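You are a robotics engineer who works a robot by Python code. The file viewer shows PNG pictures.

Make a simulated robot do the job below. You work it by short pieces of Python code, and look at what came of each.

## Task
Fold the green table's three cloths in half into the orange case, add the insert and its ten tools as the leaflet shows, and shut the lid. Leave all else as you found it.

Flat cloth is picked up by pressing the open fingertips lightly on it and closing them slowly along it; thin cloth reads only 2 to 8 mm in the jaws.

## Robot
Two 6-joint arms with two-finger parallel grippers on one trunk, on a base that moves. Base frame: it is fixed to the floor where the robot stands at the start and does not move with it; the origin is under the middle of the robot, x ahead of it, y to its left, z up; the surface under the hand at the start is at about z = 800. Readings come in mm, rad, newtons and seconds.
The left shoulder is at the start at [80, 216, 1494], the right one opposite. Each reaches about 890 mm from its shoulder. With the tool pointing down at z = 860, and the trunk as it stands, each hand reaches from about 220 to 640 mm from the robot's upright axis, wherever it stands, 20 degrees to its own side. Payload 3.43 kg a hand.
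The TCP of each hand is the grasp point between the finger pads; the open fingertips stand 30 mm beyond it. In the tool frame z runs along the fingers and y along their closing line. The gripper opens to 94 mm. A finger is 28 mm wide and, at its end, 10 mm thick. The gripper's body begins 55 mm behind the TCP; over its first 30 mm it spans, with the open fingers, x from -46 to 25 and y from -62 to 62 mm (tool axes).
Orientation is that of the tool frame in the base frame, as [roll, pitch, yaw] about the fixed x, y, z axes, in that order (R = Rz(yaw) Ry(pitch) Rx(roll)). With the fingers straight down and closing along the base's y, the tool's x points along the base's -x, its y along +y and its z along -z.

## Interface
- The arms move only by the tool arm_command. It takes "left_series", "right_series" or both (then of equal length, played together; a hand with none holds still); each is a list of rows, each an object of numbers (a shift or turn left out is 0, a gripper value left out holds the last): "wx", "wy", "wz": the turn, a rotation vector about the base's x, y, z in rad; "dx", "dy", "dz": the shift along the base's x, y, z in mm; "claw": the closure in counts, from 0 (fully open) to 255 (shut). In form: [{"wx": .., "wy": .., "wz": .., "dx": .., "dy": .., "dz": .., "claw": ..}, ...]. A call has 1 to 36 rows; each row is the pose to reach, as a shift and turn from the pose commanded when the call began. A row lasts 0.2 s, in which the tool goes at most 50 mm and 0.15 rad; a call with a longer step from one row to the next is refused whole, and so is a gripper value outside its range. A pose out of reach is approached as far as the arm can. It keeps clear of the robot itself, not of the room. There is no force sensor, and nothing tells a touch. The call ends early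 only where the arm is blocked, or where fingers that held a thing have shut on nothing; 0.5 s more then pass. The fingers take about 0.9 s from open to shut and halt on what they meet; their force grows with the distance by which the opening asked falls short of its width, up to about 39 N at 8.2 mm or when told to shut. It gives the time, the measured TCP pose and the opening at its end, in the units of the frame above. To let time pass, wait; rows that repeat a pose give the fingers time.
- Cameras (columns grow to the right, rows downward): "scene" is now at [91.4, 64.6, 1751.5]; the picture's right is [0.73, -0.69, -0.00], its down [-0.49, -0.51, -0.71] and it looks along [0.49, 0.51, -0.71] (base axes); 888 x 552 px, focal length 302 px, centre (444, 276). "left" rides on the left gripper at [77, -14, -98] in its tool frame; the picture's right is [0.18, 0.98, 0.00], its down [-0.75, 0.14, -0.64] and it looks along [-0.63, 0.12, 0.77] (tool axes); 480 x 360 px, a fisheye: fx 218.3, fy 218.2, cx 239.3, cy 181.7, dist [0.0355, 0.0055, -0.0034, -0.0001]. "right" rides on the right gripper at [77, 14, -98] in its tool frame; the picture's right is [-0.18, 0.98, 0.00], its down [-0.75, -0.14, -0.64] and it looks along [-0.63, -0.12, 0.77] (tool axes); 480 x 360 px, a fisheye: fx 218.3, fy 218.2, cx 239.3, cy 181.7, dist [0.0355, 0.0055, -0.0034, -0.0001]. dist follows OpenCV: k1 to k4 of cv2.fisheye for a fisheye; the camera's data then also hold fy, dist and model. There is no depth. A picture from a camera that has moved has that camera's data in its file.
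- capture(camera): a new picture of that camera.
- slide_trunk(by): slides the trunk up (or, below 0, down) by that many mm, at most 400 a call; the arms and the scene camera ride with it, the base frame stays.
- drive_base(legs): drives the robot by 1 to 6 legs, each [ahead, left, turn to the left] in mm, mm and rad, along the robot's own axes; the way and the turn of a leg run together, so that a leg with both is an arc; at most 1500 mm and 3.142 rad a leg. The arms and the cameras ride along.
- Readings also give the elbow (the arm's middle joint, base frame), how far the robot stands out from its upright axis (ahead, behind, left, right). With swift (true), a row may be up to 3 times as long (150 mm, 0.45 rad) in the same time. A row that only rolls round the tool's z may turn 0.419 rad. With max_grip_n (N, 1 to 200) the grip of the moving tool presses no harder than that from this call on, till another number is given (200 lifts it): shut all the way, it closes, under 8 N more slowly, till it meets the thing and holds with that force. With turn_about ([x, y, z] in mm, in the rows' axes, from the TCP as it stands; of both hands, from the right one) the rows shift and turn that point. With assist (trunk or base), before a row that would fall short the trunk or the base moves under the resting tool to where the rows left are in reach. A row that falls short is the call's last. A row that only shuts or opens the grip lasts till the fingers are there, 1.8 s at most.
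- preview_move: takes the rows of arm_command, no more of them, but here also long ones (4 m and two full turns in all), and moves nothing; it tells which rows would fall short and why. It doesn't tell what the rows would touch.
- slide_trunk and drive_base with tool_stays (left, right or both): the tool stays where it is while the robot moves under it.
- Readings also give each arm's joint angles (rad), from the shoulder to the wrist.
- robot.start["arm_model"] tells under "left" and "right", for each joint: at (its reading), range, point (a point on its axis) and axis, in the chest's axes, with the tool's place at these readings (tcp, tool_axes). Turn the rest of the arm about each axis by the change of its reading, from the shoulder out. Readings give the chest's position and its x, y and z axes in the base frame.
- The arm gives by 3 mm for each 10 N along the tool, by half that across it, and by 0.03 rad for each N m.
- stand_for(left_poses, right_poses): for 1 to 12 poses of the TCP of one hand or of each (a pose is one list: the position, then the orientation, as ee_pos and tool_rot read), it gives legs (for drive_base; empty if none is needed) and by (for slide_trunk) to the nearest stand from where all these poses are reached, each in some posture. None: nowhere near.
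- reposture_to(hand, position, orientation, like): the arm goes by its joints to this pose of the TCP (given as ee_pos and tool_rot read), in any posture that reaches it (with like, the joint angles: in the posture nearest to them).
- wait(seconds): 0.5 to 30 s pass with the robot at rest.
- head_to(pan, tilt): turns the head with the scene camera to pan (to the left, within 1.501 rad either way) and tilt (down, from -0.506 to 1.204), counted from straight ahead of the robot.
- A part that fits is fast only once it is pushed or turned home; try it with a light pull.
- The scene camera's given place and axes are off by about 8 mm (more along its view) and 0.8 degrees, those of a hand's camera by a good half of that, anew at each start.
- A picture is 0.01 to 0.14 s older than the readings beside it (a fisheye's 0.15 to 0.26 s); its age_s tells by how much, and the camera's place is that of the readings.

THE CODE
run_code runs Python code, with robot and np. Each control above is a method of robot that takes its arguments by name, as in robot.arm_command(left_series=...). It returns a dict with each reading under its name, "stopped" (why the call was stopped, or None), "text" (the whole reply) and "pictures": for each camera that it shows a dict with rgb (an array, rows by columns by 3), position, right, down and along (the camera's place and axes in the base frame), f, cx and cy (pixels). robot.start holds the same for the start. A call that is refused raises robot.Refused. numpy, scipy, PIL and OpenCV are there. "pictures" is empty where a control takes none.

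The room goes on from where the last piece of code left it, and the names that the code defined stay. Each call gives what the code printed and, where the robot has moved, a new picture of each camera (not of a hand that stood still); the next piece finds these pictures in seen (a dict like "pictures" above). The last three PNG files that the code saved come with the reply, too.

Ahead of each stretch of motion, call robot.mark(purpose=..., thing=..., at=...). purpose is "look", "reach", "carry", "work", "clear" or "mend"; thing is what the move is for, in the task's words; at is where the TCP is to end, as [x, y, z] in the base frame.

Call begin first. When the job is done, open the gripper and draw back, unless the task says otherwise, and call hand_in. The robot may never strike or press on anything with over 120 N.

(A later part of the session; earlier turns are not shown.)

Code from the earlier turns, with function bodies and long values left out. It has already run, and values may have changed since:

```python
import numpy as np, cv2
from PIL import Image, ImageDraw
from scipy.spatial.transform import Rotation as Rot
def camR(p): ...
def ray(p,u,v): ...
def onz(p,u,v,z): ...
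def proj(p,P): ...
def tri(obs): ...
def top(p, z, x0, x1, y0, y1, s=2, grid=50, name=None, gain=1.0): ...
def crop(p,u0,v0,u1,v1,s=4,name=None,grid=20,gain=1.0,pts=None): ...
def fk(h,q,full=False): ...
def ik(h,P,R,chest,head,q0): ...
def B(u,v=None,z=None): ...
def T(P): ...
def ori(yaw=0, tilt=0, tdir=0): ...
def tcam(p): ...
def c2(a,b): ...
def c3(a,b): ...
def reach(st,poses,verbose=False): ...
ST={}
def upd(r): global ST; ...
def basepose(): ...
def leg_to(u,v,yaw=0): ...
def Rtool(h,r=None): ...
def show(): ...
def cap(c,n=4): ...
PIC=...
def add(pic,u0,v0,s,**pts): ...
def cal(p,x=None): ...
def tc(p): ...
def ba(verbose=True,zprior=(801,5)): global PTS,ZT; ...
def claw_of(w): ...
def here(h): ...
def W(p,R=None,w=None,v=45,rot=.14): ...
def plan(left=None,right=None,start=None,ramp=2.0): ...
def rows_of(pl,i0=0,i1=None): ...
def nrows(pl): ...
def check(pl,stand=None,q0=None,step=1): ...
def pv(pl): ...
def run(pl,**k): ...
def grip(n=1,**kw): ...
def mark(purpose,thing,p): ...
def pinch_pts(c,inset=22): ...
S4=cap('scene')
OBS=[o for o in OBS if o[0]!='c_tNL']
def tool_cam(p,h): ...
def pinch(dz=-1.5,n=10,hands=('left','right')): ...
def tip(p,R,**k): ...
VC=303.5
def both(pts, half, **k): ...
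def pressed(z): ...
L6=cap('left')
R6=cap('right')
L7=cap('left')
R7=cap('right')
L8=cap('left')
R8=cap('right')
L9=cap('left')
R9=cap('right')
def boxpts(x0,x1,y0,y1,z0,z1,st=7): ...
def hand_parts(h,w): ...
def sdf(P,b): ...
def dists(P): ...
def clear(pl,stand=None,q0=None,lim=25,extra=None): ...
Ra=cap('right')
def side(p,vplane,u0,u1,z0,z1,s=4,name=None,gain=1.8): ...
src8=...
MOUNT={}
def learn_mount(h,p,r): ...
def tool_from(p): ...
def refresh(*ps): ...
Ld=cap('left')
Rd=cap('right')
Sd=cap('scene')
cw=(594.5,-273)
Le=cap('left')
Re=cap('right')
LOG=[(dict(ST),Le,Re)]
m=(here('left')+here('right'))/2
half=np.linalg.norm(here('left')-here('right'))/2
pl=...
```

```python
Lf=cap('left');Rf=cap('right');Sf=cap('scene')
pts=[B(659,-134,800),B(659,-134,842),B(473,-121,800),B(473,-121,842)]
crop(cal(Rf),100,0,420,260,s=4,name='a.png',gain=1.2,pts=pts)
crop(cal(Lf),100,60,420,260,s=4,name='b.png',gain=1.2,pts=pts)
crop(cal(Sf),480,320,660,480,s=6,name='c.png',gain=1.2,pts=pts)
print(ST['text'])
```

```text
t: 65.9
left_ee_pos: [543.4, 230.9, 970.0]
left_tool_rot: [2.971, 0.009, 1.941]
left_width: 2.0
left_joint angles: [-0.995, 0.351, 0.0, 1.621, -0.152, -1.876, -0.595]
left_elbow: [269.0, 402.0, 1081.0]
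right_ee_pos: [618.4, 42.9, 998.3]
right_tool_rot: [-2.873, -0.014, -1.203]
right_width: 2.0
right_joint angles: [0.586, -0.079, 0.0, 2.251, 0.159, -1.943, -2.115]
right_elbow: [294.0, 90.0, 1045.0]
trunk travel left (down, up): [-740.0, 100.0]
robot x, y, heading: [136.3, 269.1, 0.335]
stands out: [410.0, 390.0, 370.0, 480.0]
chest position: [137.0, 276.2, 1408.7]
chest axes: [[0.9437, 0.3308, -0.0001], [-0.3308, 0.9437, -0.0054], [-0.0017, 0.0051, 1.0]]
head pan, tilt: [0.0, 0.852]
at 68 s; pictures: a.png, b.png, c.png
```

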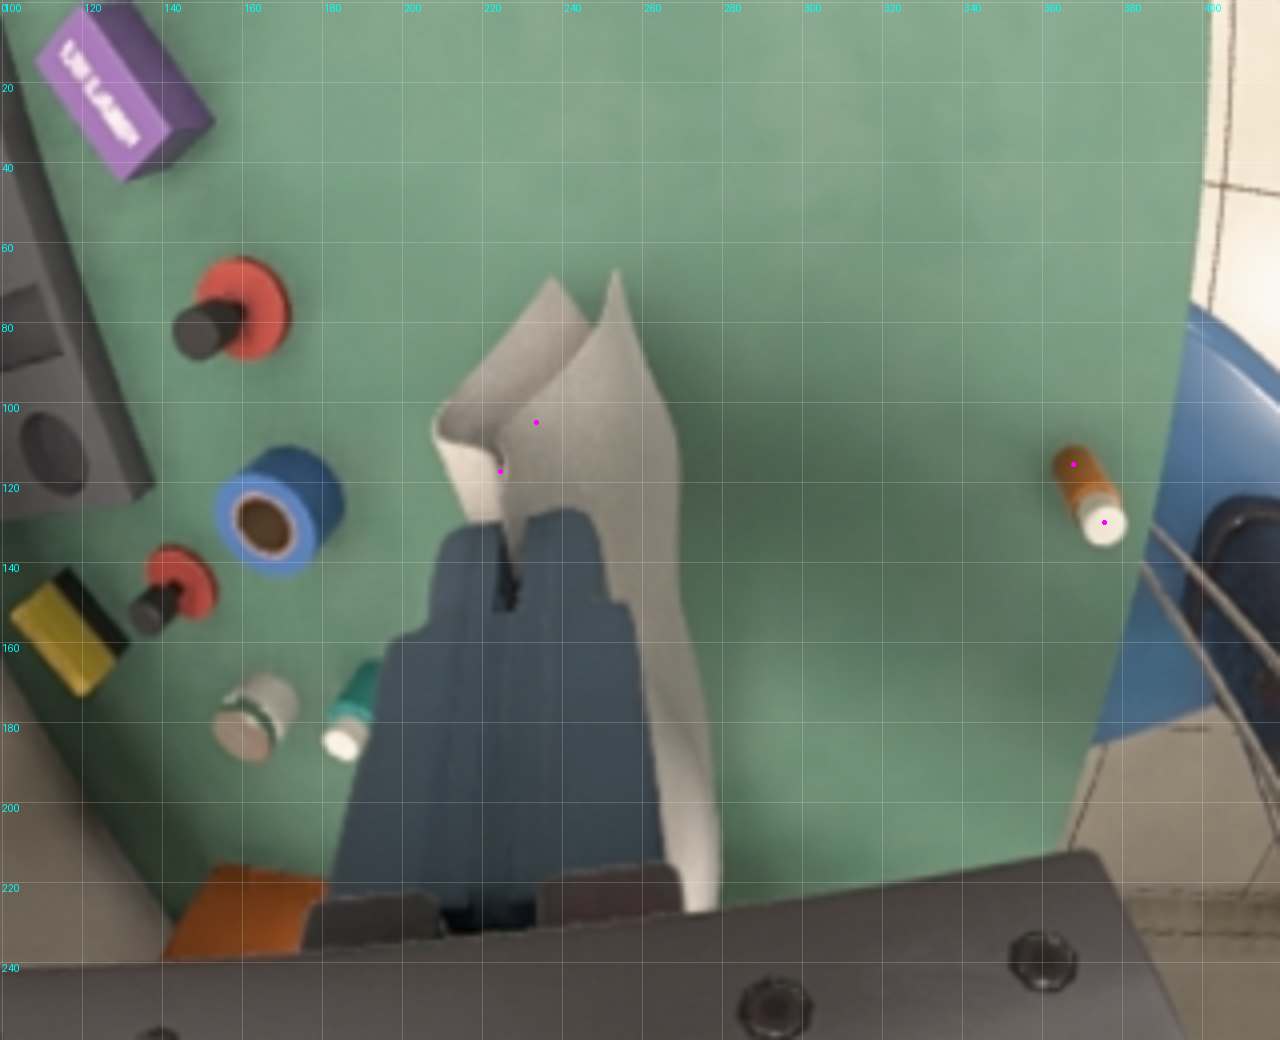

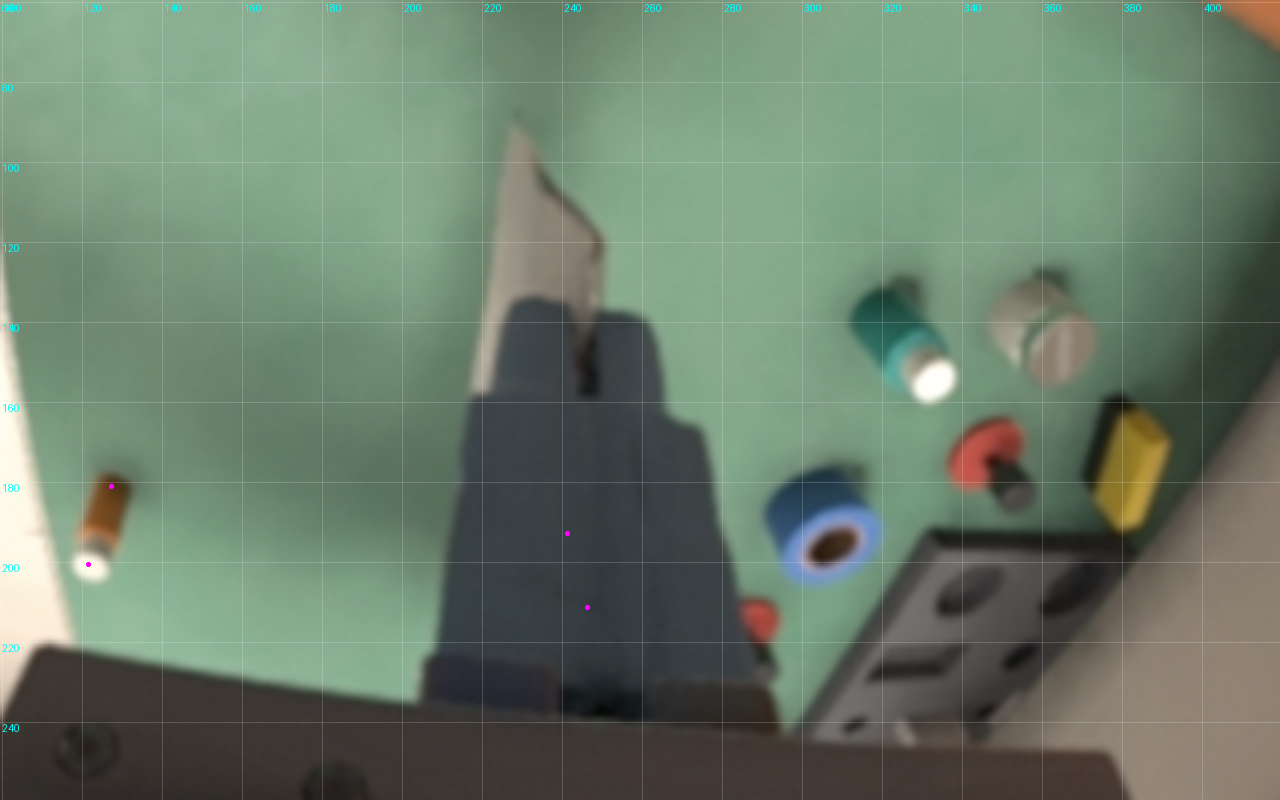

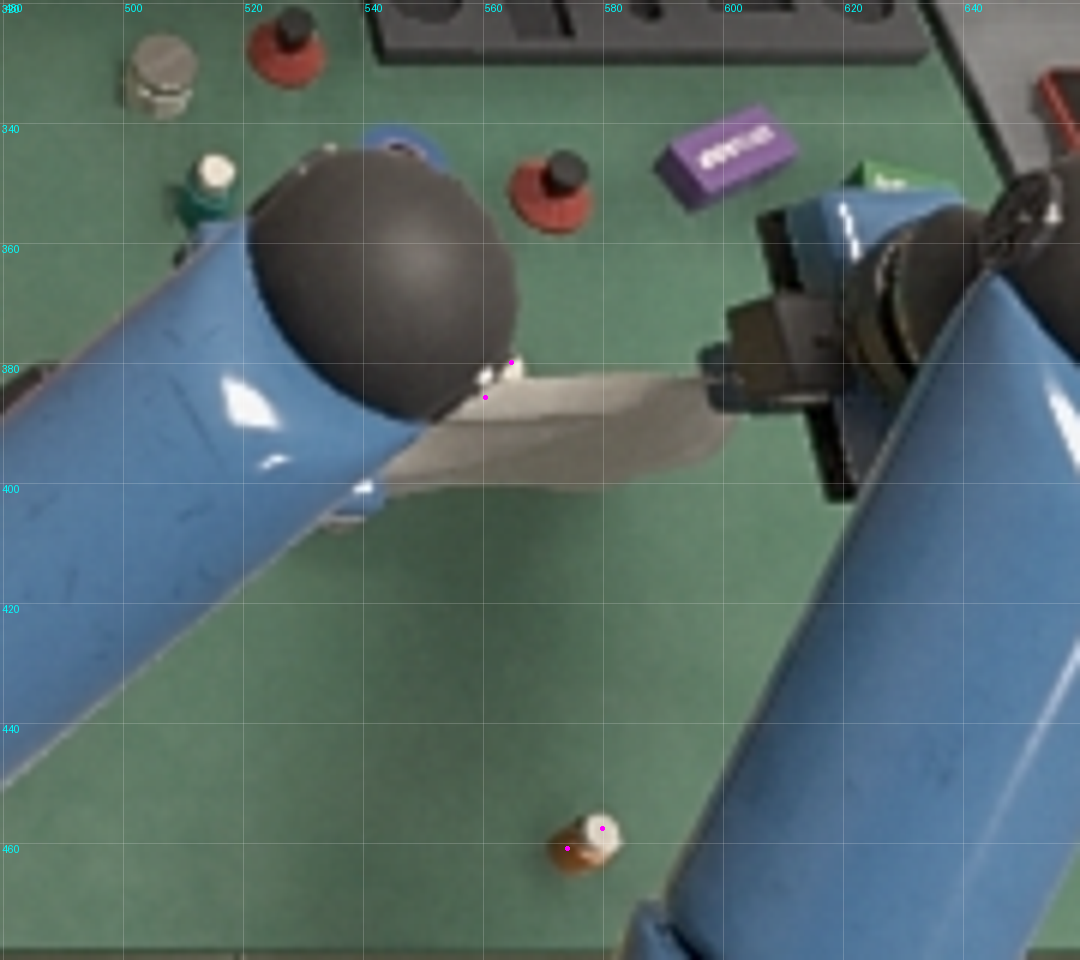

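```python
st,l_,r_=LOG[0]
for h,p in (('left',l_),('right',r_)):
    old=MOUNT[h]; learn_mount(h,p,st); print(h,old[0],MOUNT[h][0],Rot.from_matrix(old[1]@MOUNT[h][1].T).as_rotvec()*1000)
r=robot.preview_move(left_series=[dict(dz=1)]); print(r.keys(), r['text'])
print(robot.capture(camera='left')['text'])
```

```text
left [ 75.91 -15.11 -98.65] [ 75.83 -13.63 -98.61] [-1.99  0.17 -0.08]
right [ 77.69  13.59 -98.51] [ 77.35  15.55 -98.52] [-0.16 -0.11 -0.13]
dict_keys(['stopped', 'text', 'every row is in reach', 'pictures']) every row is in reach
taken
at 68 s; pictures: scene, right, left
```

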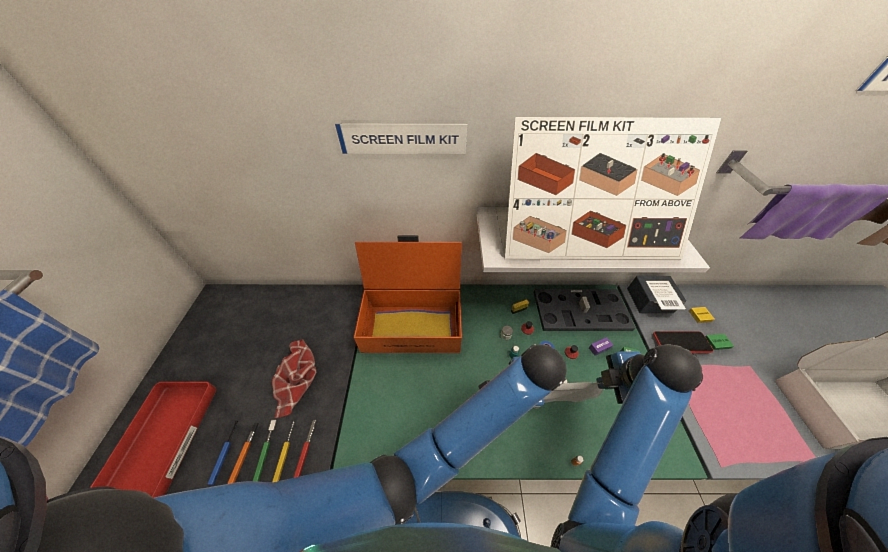

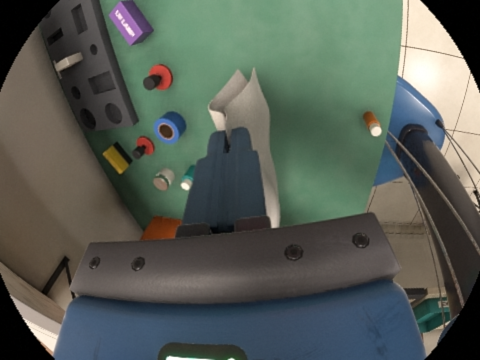

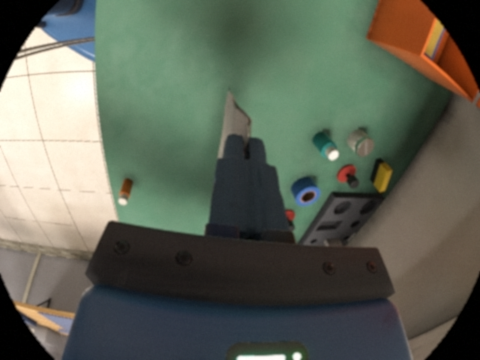

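```python
for h,sg in (('left',-1),('right',1)):
    MOUNT[h]=(np.array([76.7,14.3*sg,-98.45]),MOUNT[h][1])
src9='''
class Halt(Exception): pass
def sync(hands=('left','right')):
    ps=[dict(robot.capture(camera=h)['pictures'][h],cam=h) for h in hands]; refresh(*ps)
def go(pl,tol=6,**k):
    t=robot.preview_move(**rows_of(pl,0,36))['text']
    if not t.startswith('every row is in reach'): print(t[:900]); raise Halt('preview')
    r=run(pl,**k)
    bad=r['stopped']
    for h,d in pl.items():
        e=here(h)-d['p'][-1]; a=(Rot.from_matrix(Rtool(h))*d['R'][-1].inv()).magnitude()
        if np.linalg.norm(e)>tol or a>.04: print('OFF',h,e,round(a,3)); bad=True
    show()
    if bad: print(r['text'][:900]); raise Halt('off')
    return r
def drive(u,v,yaw=0):
    leg=leg_to(u,v,yaw); r=upd(robot.drive_base(legs=[leg])); show()
    if r['stopped']: print(r['text'][:600]); raise Halt('drive')
'''
open('h9.py','w').write(src9); exec(src9)
sync(); show()
half=103.5
pl=both([(625,5,982,20,1,35),(655,140,1000,23,0,42),(705,285,1016,25,0,40),(792,VC,1010,25,0,30),(835,VC,957,22,0,28),(906,VC,930,16,0,22)],half)
clear(pl,lim=24)
mark('carry','white cloth',[898,VC+half,958])
go(pl)
Lg=cap('left');Rg=cap('right')
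crop(Lg,60,0,420,260,s=3,name='a.png',gain=1.2)
crop(Rg,60,0,420,260,s=3,name='b.png',gain=1.2)
```

```text
t 65.9 stopped None stand [ 220.62  215.36 1408.7 ] yaw 0.01 head [0.0, 0.852]
left [590.24  32.88 968.99] x [-0.03  1.   -0.  ] z [ 0.17  0.01 -0.98] w 2.0 q [-0.995, 0.351, 0.0, 1.621, -0.152, -1.876, -0.595]
right [ 596.66 -169.47  996.25] x [ 0.03 -1.    0.01] z [ 0.27  0.   -0.96] w 2.0 q [0.586, -0.079, 0.0, 2.251, 0.159, -1.943, -2.115]
left rows 21 ik err 0.0 at 13 qmin [-1.   -0.01  1.24 -0.29 -1.92 -1.53] qmax [-0.04  0.56  2.3  -0.01 -1.52 -0.6 ]
   near: {('body', 'lid'): (20.4, 20)}
right rows 21 ik err 0.0 at 1 qmin [-0.54 -0.15  1.02 -0.23 -1.94 -2.12] qmax [ 0.59  0.68  2.38  0.17 -1.44 -1.14]
   near: {('body', 'lid'): (20.4, 20), ('cam', 'shelf'): (20.0, 17)}
t 72.3 stopped None stand [ 220.68  208.56 1408.7 ] yaw 0.01 head [0.0, 0.852]
left [896.39 408.48 959.  ] x [-0.    1.   -0.01] z [ 0.28 -0.01 -0.96] w 2.0 q [-0.028, 0.553, 0.0, 1.248, -0.002, -1.522, -1.541]
right [899.2  200.87 958.9 ] x [ 0. -1. -0.] z [ 0.28  0.   -0.96] w 2.0 q [-0.367, 0.695, 0.0, 0.998, -0.101, -1.429, -1.204]
at 74 s; pictures: scene, right, left, a.png, b.png
```

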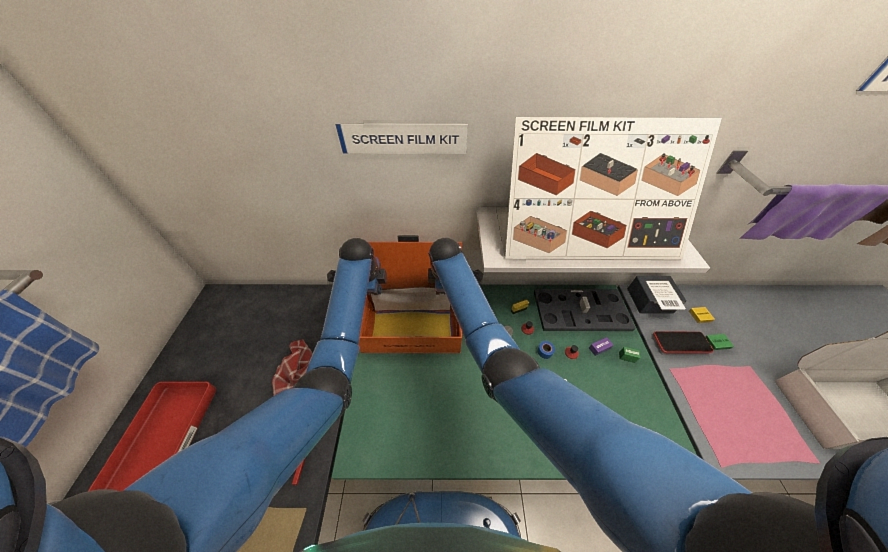

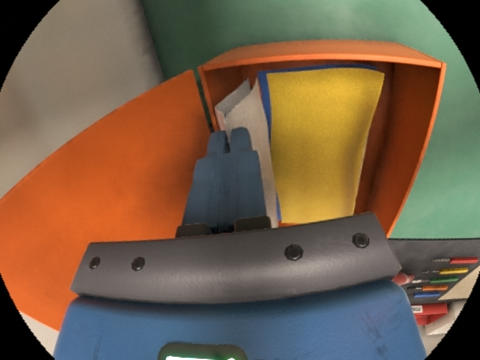

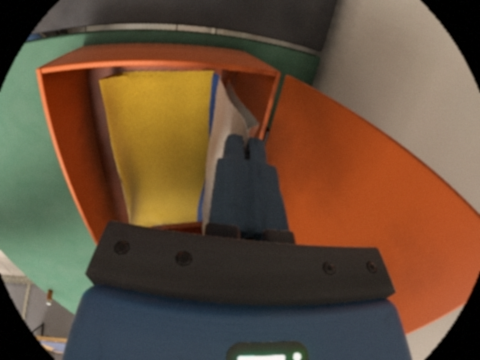

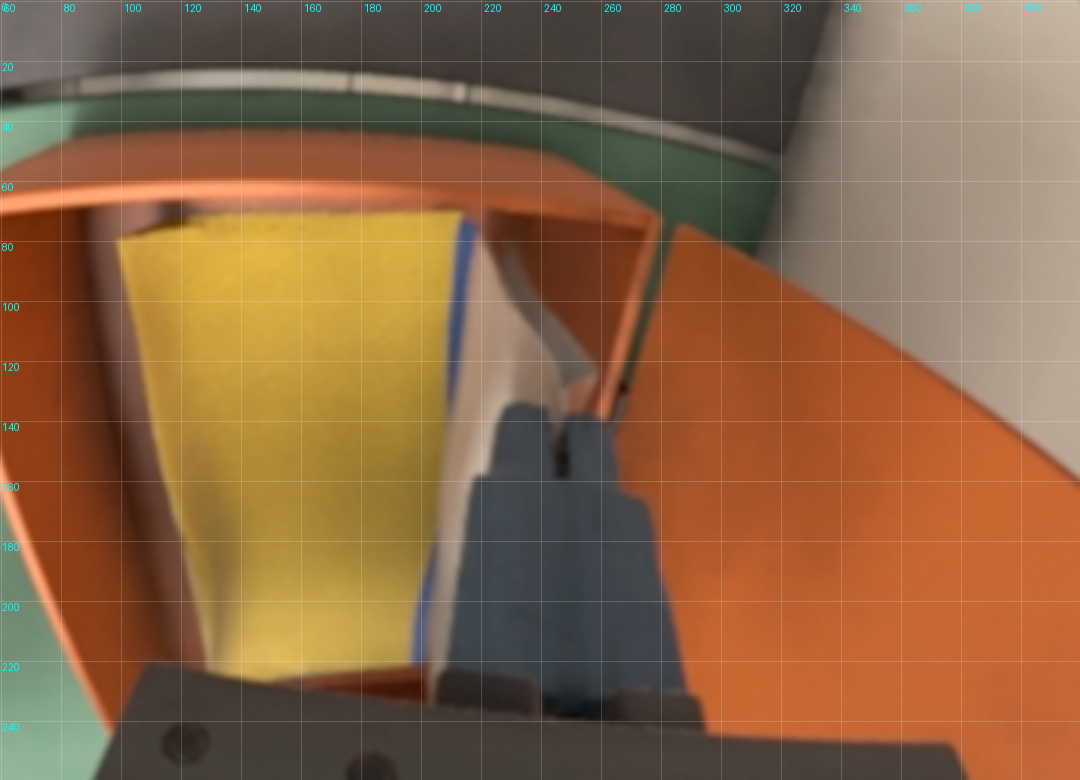

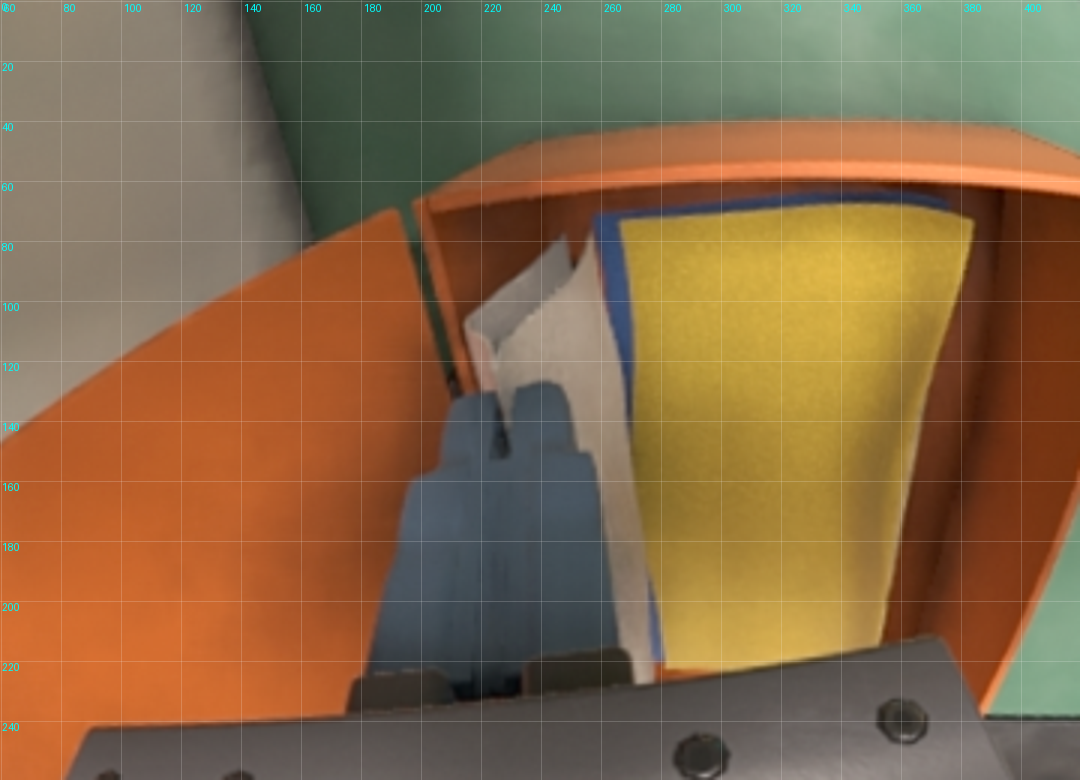

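```python
pl=both([(894,VC,916,14,0,15),(877,VC,905,11,0,15),(839,VC,868,6,0,18),(800,VC,827,0,0,15)],half)
clear(pl,lim=15)
mark('work','white cloth',[800,VC+half,857])
go(pl)
mark('clear','white cloth',[790,VC+half,955])
grip(3,left=26,right=26)
pl=both([(798,VC,830,0,0,8,26),(798,VC,857,0,0,18,26),(799,VC,905,2,0,35,28),(795,VC,925,5,0,35,36)],half)
clear(pl,lim=15)
go(pl)
Lh=cap('left');Rh=cap('right')
top(tc(Lh),813,740,950,140,470,s=3,grid=20,name='a.png',gain=1.2)
top(tc(Rh),813,740,950,140,470,s=3,grid=20,name='b.png',gain=1.3)
```

```text
left rows 11 ik err 0.0 at 8 qmin [-0.03  0.42  1.17 -0.01 -1.59 -1.54] qmax [-0.03  0.55  1.24  0.   -1.52 -1.54]
   near: {}
right rows 11 ik err 0.0 at 4 qmin [-0.39  0.57  0.92 -0.1  -1.5  -1.2 ] qmax [-0.37  0.69  1.    0.   -1.43 -1.18]
   near: {}
t 76.4 stopped None stand [ 220.93  208.69 1408.7 ] yaw 0.01 head [0.0, 0.852]
left [800.25 406.56 856.7 ] x [0.01 1.   0.  ] z [ 0. -0. -1.] w 2.0 q [-0.035, 0.419, 0.0, 1.171, 0.0, -1.59, -1.541]
right [800.2  200.48 856.6 ] x [-0. -1.  0.] z [-0. -0. -1.] w 2.0 q [-0.394, 0.574, 0.0, 0.916, -0.003, -1.492, -1.173]
left rows 6 ik err 0.0 at 5 qmin [-0.04  0.36  1.18 -0.   -1.84 -1.54] qmax [-0.03  0.41  1.56  0.   -1.59 -1.54]
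   near: {('finger', 'front'): (5.0, 1)}
right rows 6 ik err 0.0 at 5 qmin [-0.41  0.49  0.93 -0.04 -1.77 -1.18] qmax [-0.39  0.57  1.37  0.   -1.5  -1.17]
   near: {('finger', 'front'): (5.0, 1)}
t 79.7 stopped None stand [ 220.93  208.69 1408.7 ] yaw 0.01 head [0.0, 0.852]
left [792.91 406.48 955.1 ] x [-0.01  1.    0.  ] z [ 0.08  0.   -1.  ] w 36.0 q [-0.04, 0.37, 0.0, 1.555, -0.007, -1.847, -1.529]
right [791.97 199.66 955.5 ] x [-0. -1.  0.] z [ 0.08 -0.   -1.  ] w 36.0 q [-0.412, 0.485, 0.0, 1.372, -0.035, -1.78, -1.166]
at 80 s; pictures: scene, right, left, a.png, b.png
```

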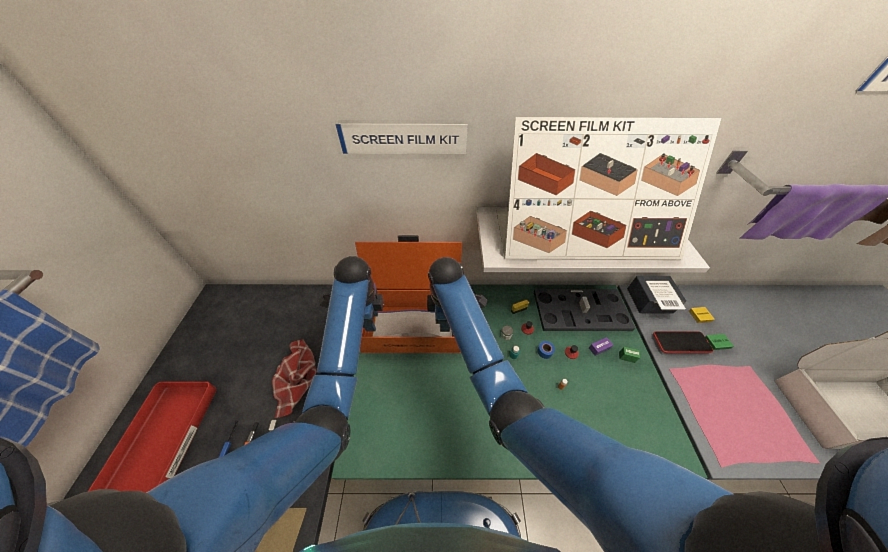

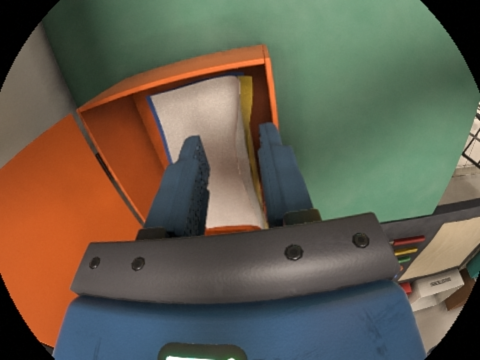

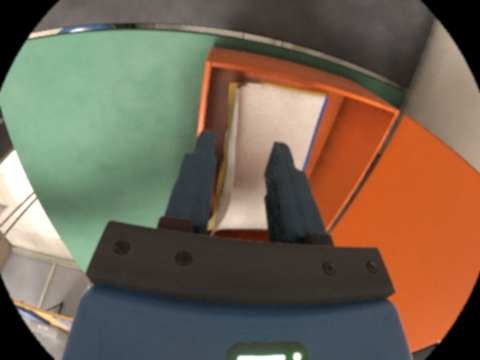

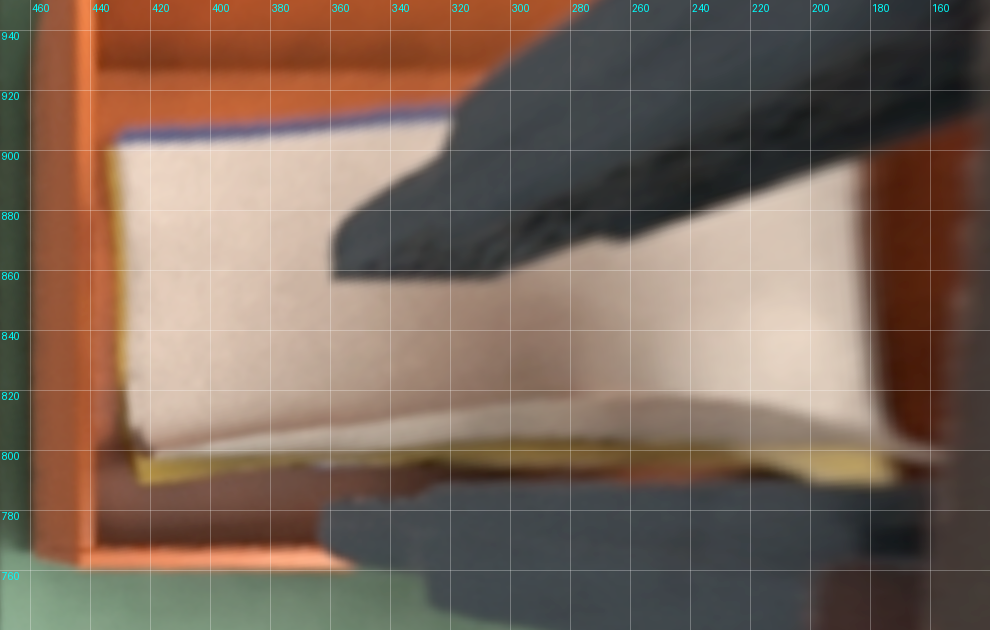

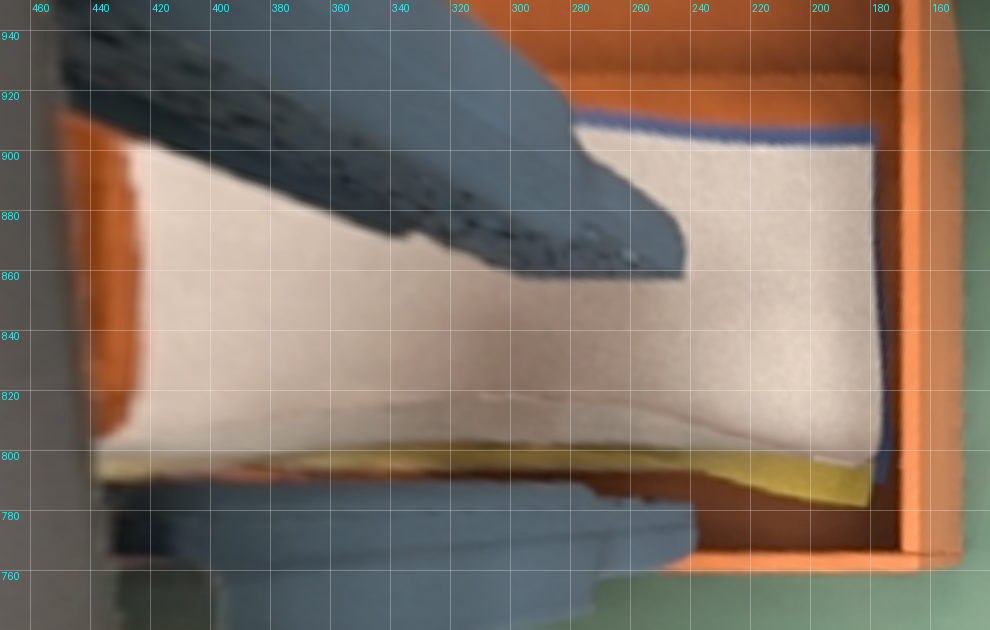

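```python
sync()
RREST=ori(20,20)
pl=plan(left=[tip([820,360,915],ori(-90,3),w=12,v=30),tip([846,296,865],ori(-90,0),w=0,v=30),tip([843,290,820],ori(-90,0),v=18),tip([812,290,819],ori(-90,0),v=12),tip([787,290,821],ori(-90,0),v=10),tip([789,290,850],ori(-90,0),v=18),tip([790,292,925],ori(-90,5),v=35)],
        right=[tip([720,130,925],ori(70,10),w=40),tip([650,40,925],ori(50,15),w=40),tip([625,5,925],ori(40,17),w=40),tip([615,-10,925],ori(35,18),w=40),tip([610,-20,925],ori(30,19),w=40),tip([605,-25,925],ori(25,20),w=40),tip([600,-30,925],RREST,w=40)])
clear(pl,lim=15)
mark('work','white cloth',[787,290,851])
go(pl)
Li=cap('left');Si=cap('scene')
top(tc(Li),813,740,950,140,470,s=3,grid=20,name='a.png',gain=1.2)
crop(Li,140,0,420,260,s=4,name='b.png',gain=1.3)
```

```text
left rows 20 ik err 0.0 at 13 qmin [-0.28  0.38  0.77 -0.02 -1.84 -1.52] qmax [-0.05  0.66  1.54  0.   -1.41 -1.3 ]
   near: {('finger', 'front'): (7.0, 14), ('body', 'front'): (7.0, 11)}
right rows 20 ik err 0.0 at 7 qmin [-0.41 -0.34  1.43 -0.06 -1.83 -1.14] qmax [ 0.1   0.45  2.32  0.04 -1.63 -0.45]
   near: {}
t 84.1 stopped None stand [ 220.77  208.53 1408.7 ] yaw 0.01 head [0.0, 0.852]
left [786.56 293.1  954.5 ] x [ 0.  1. -0.] z [ 0.09 -0.   -1.  ] w 0.0 q [-0.274, 0.396, 0.0, 1.513, -0.024, -1.822, -1.307]
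right [591.28 -29.89 952.8 ] x [-0.88 -0.34 -0.32] z [ 0.34  0.   -0.94] w 40.1 q [0.103, -0.337, 0.0, 2.313, 0.037, -1.627, -0.447]
at 84 s; pictures: scene, right, left, a.png, b.png
```

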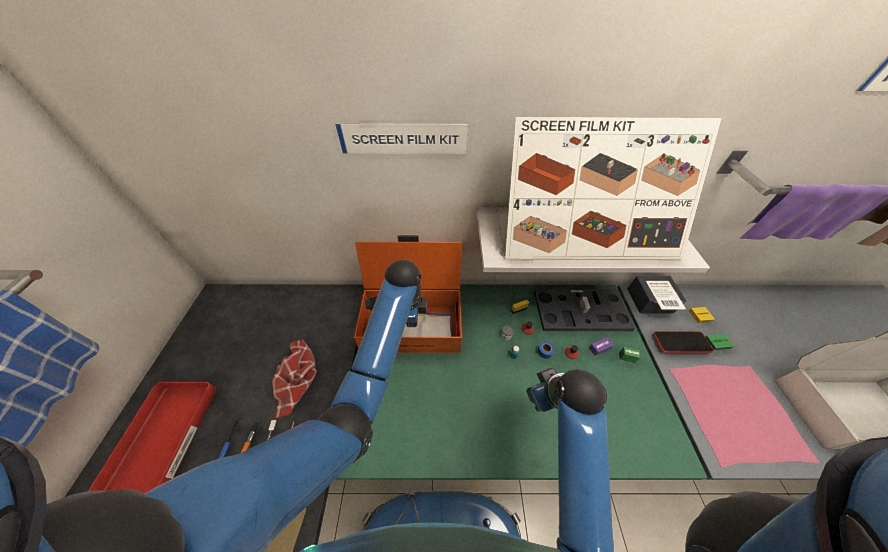

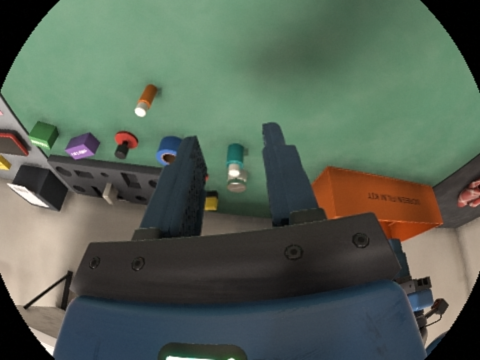

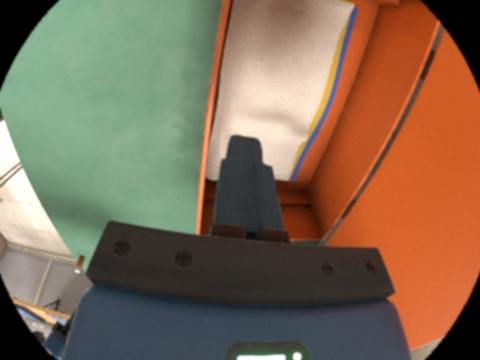

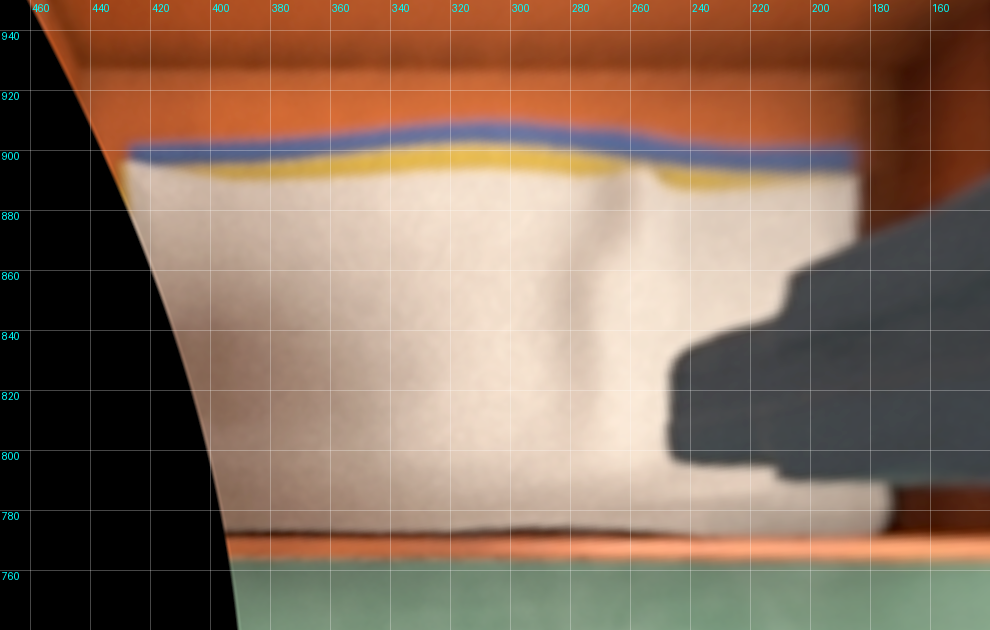

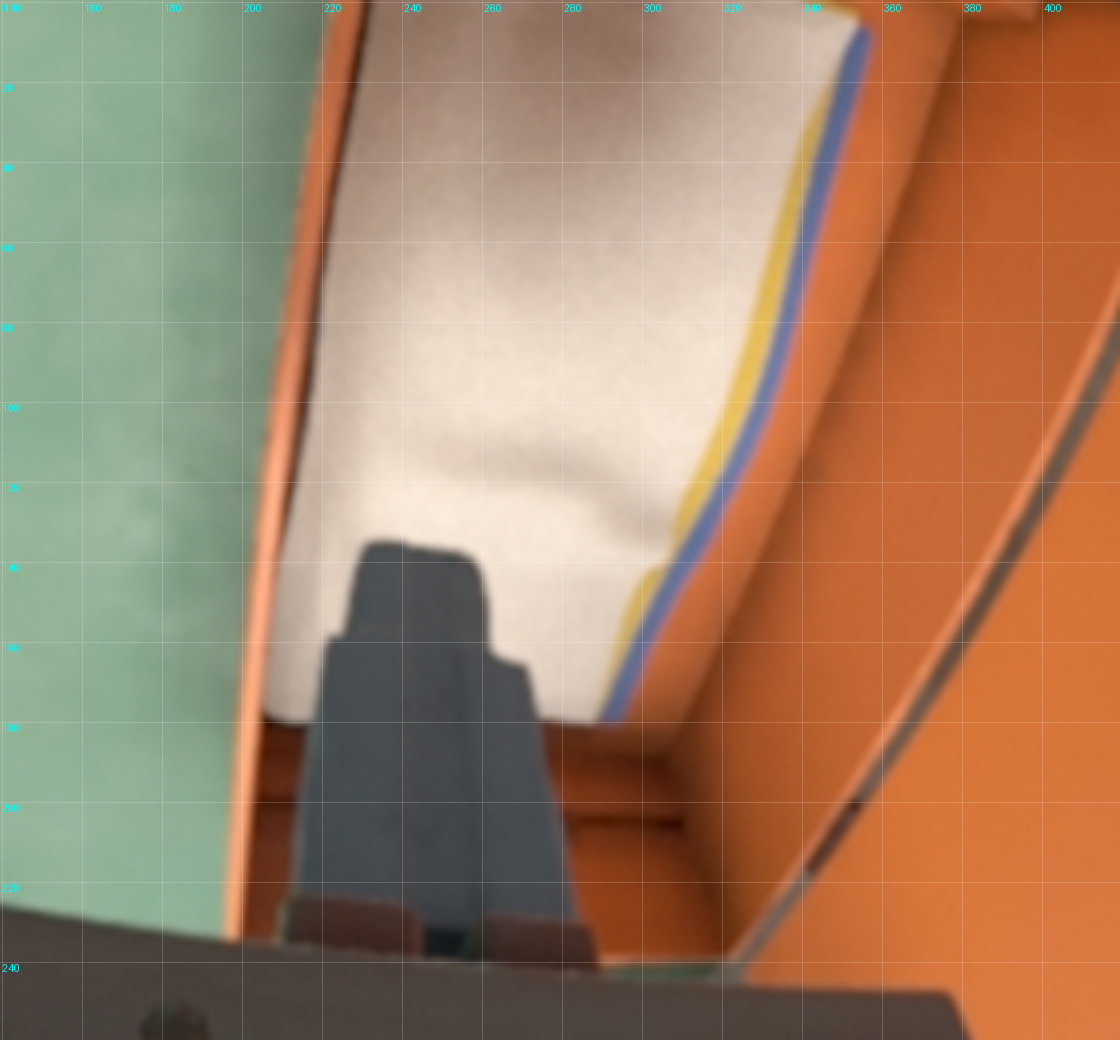

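```python
PIC.update(L7=L7,R7=R7,L8=L8,R8=R8,L9=L9,R9=R9,Ld=Ld,Rd=Rd,Sd=Sd,Lf=Lf,Rf=Rf,Le=Le,Re=Re,Ra=Ra,L6=L6,R6=R6)
OBS=[o for o in OBS if o[0] not in('iFR',)]
add('L7',60,0,3,kBLt=(657,212)); add('R7',60,0,3,kBRt=(412,207))
add('L8',100,0,3,kFLt=(31,360),kFLb=(268,180)); add('R8',20,0,3,kFRt=(1047,333),kFRb=(806,165))
add('L9',100,0,3,kFLt=(314,178),kFLb=(331,139),kBLt=(899,324)); add('R9',20,0,3,kFRt=(753,166),kFRb=(740,130),kBRt=(167,320))
add('L6',60,0,3,kFLt=(77,150),kBLt=(627,169)); add('R6',60,0,3,kFRt=(1005,105),kBRt=(461,177))
add('Ld',300,0,5,c_wFL=(326,562),iFL=(738,679),iFLb=(700,645),vial2=(203,514),tape=(622,560),cup2=(443,875),p1=(256,1052),p2=(352,1037),p3=(308,1170),p4=(221,1186))
add('Rd',0,100,6,c_wFR=(694,149),iFR=(205,226),iFRb=(248,184),g1=(494,321),g2=(607,330),g3=(664,521),g4=(556,508),p3=(543,620),p4=(606,573),p2=(738,770))
add('Sd',420,275,8,iFL=(455,422),iFR=(1183,420),iFRb=(1176,437),iFLb=(456,438),teal=(186,582),tape=(445,577),cup1=(335,383),cup2=(664,574),p3=(938,495),p4=(984,546),g1=(1178,594),g2=(1172,637),g3=(1051,613),g4=(1057,569),jar=(151,441))
add('Rf',100,0,4,vial1=(1104,524),tape=(265,523),cup2=(196,339),cup1=(148,618),teal=(341,743),jar=(243,731),p2=(122,183),p1=(172,137),p3=(36,61),iFL=(133,503),iFLb=(157,486))
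add('Lf',100,60,4,vial1=(91,567),teal=(933,381),jar=(1062,350),cup1=(1017,497),tape=(833,547),iFL=(930,547),iFLb=(931,528))
add('R2',0,0,4,jar=(476,558))
ba(zprior=(801,.3))
```

```text
scene [ 7.09  4.02 -3.22  7.07 -0.77  4.35] sd [1.43 2.09 1.   2.13 1.35 0.9 ]
left [-3.25 -4.82  2.96  1.35 -3.08 -0.79] sd [0.54 0.63 0.5  1.73 1.23 0.99]
right [ 3.65 -0.28  6.94  5.82 -8.49  0.  ] sd [0.51 0.56 0.48 1.62 1.14 0.89]
cloth z 801.1672040024943 0.3061669060877323
L0 rms 0.37 []
L2 rms 0.44 [('lidR', array([0.3, 1. ]))]
L3 rms 0.33 []
L4 rms 0.27 []
L6 rms 0.18 []
L7 rms 0.08 []
L8 rms 0.29 []
L9 rms 0.46 []
Ld rms 0.33 [('iFL', array([-0.3, -1.2]))]
Lf rms 0.76 [('iFL', array([2.5, 0.7]))]
R0 rms 0.35 [('kBRt', array([-1.1,  0.8]))]
R2 rms 0.29 []
R3 rms 0.2 []
R4 rms 0.33 []
R6 rms 0.27 []
R7 rms 0.17 []
R8 rms 0.11 []
R9 rms 0.48 []
Rd rms 0.18 []
Rf rms 0.34 [('iFL', array([ 1.1, -0. ]))]
S0 rms 0.33 []
S1 rms 0.3 []
S2 rms 0.35 [('lidR', array([-0.1,  1. ]))]
S4 rms 0.4 [('kFLb', array([ 1.9, -0.3]))]
Sd rms 0.43 [('g2', array([-0.3,  1.5]))]
c_bFL [714.  435.8 801.1]
c_bFR [719.3 185.9 801.2]
c_bNL [462.5 431.9 801. ]
c_bNR [467.  183.3 801.3]
c_wFL [ 714.5 -142.   801.3]
c_wFR [ 722.8 -391.3  801.2]
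c_wNL [ 461.6 -148.2  801.2]
c_wNR [ 471.2 -398.5  801.1]
c_yFL [723.5 137.5 801.3]
c_yFR [ 711.  -112.4  801.1]
c_yNL [471.1 151.7 801.5]
c_yNR [459.4 -97.6 801. ]
cup1 [846.8 -70.7 834.4]
cup2 [ 762.6 -190.8  835.2]
g1 [ 755.7 -382.7  835.2]
g2 [ 734.4 -374.5  833. ]
g3 [ 746.2 -332.6  834.3]
g4 [ 768.1 -340.9  835.9]
iFL [ 840.6 -120.4  817.2]
iFLb [ 842.4 -120.7  801.2]
iFR [ 843.3 -414.8  816.7]
iFRb [ 843.5 -416.   800.8]
jar [825.2   1.2 829.7]
kBLt [933.8 459.7 896.1]
kBRt [933.  150.9 896.9]
kFLb [763.5 458.1 799.5]
kFLt [761.9 457.8 894.5]
kFRb [762.6 151.  800.5]
kFRt [761.6 150.7 895.7]
lidL [ 973.6  458.5 1066. ]
lidR [ 969.5  150.8 1070.3]
p1 [ 753.5 -259.7  827.9]
p2 [ 780.7 -250.1  827.5]
p3 [ 804.3 -305.   827.7]
p4 [ 777.4 -316.2  827.6]
shelf [ 807.8  109.1 1141.1]
tape [ 767.1 -110.6  827.2]
teal [754.9 -12.5 845.7]
vial1 [ 472.8 -121.4  842.9]
vial2 [ 658.7 -132.8  841.8]
at 84 s; pictures: none, as the robot has not moved
```

```python
def tile(ims,cols,name):
    w=max(i.width for i in ims);h=max(i.height for i in ims); rows=int(np.ceil(len(ims)/cols))
    I=Image.new('RGB',(w*cols,h*rows))
    for k,i in enumerate(ims): I.paste(i,((k%cols)*w,(k//cols)*h))
    I.save(name)
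tile([top(tc(p),896,750,945,435,475,s=6,grid=10,gain=1.2) for p in (L6,L7,L9,Lh)]+[top(tc(p),896,750,945,135,175,s=6,grid=10,gain=1.2) for p in (R6,R7,R9)],7,'a.png')
tile([top(tc(p),816.5,830,1020,-430,-105,s=2.4,grid=20,gain=2.0) for p in (Sd,S4,Ld,Rd,Rf,PIC['R2'])],2,'b.png')
```

```text
at 84 s; pictures: a.png, b.png
```

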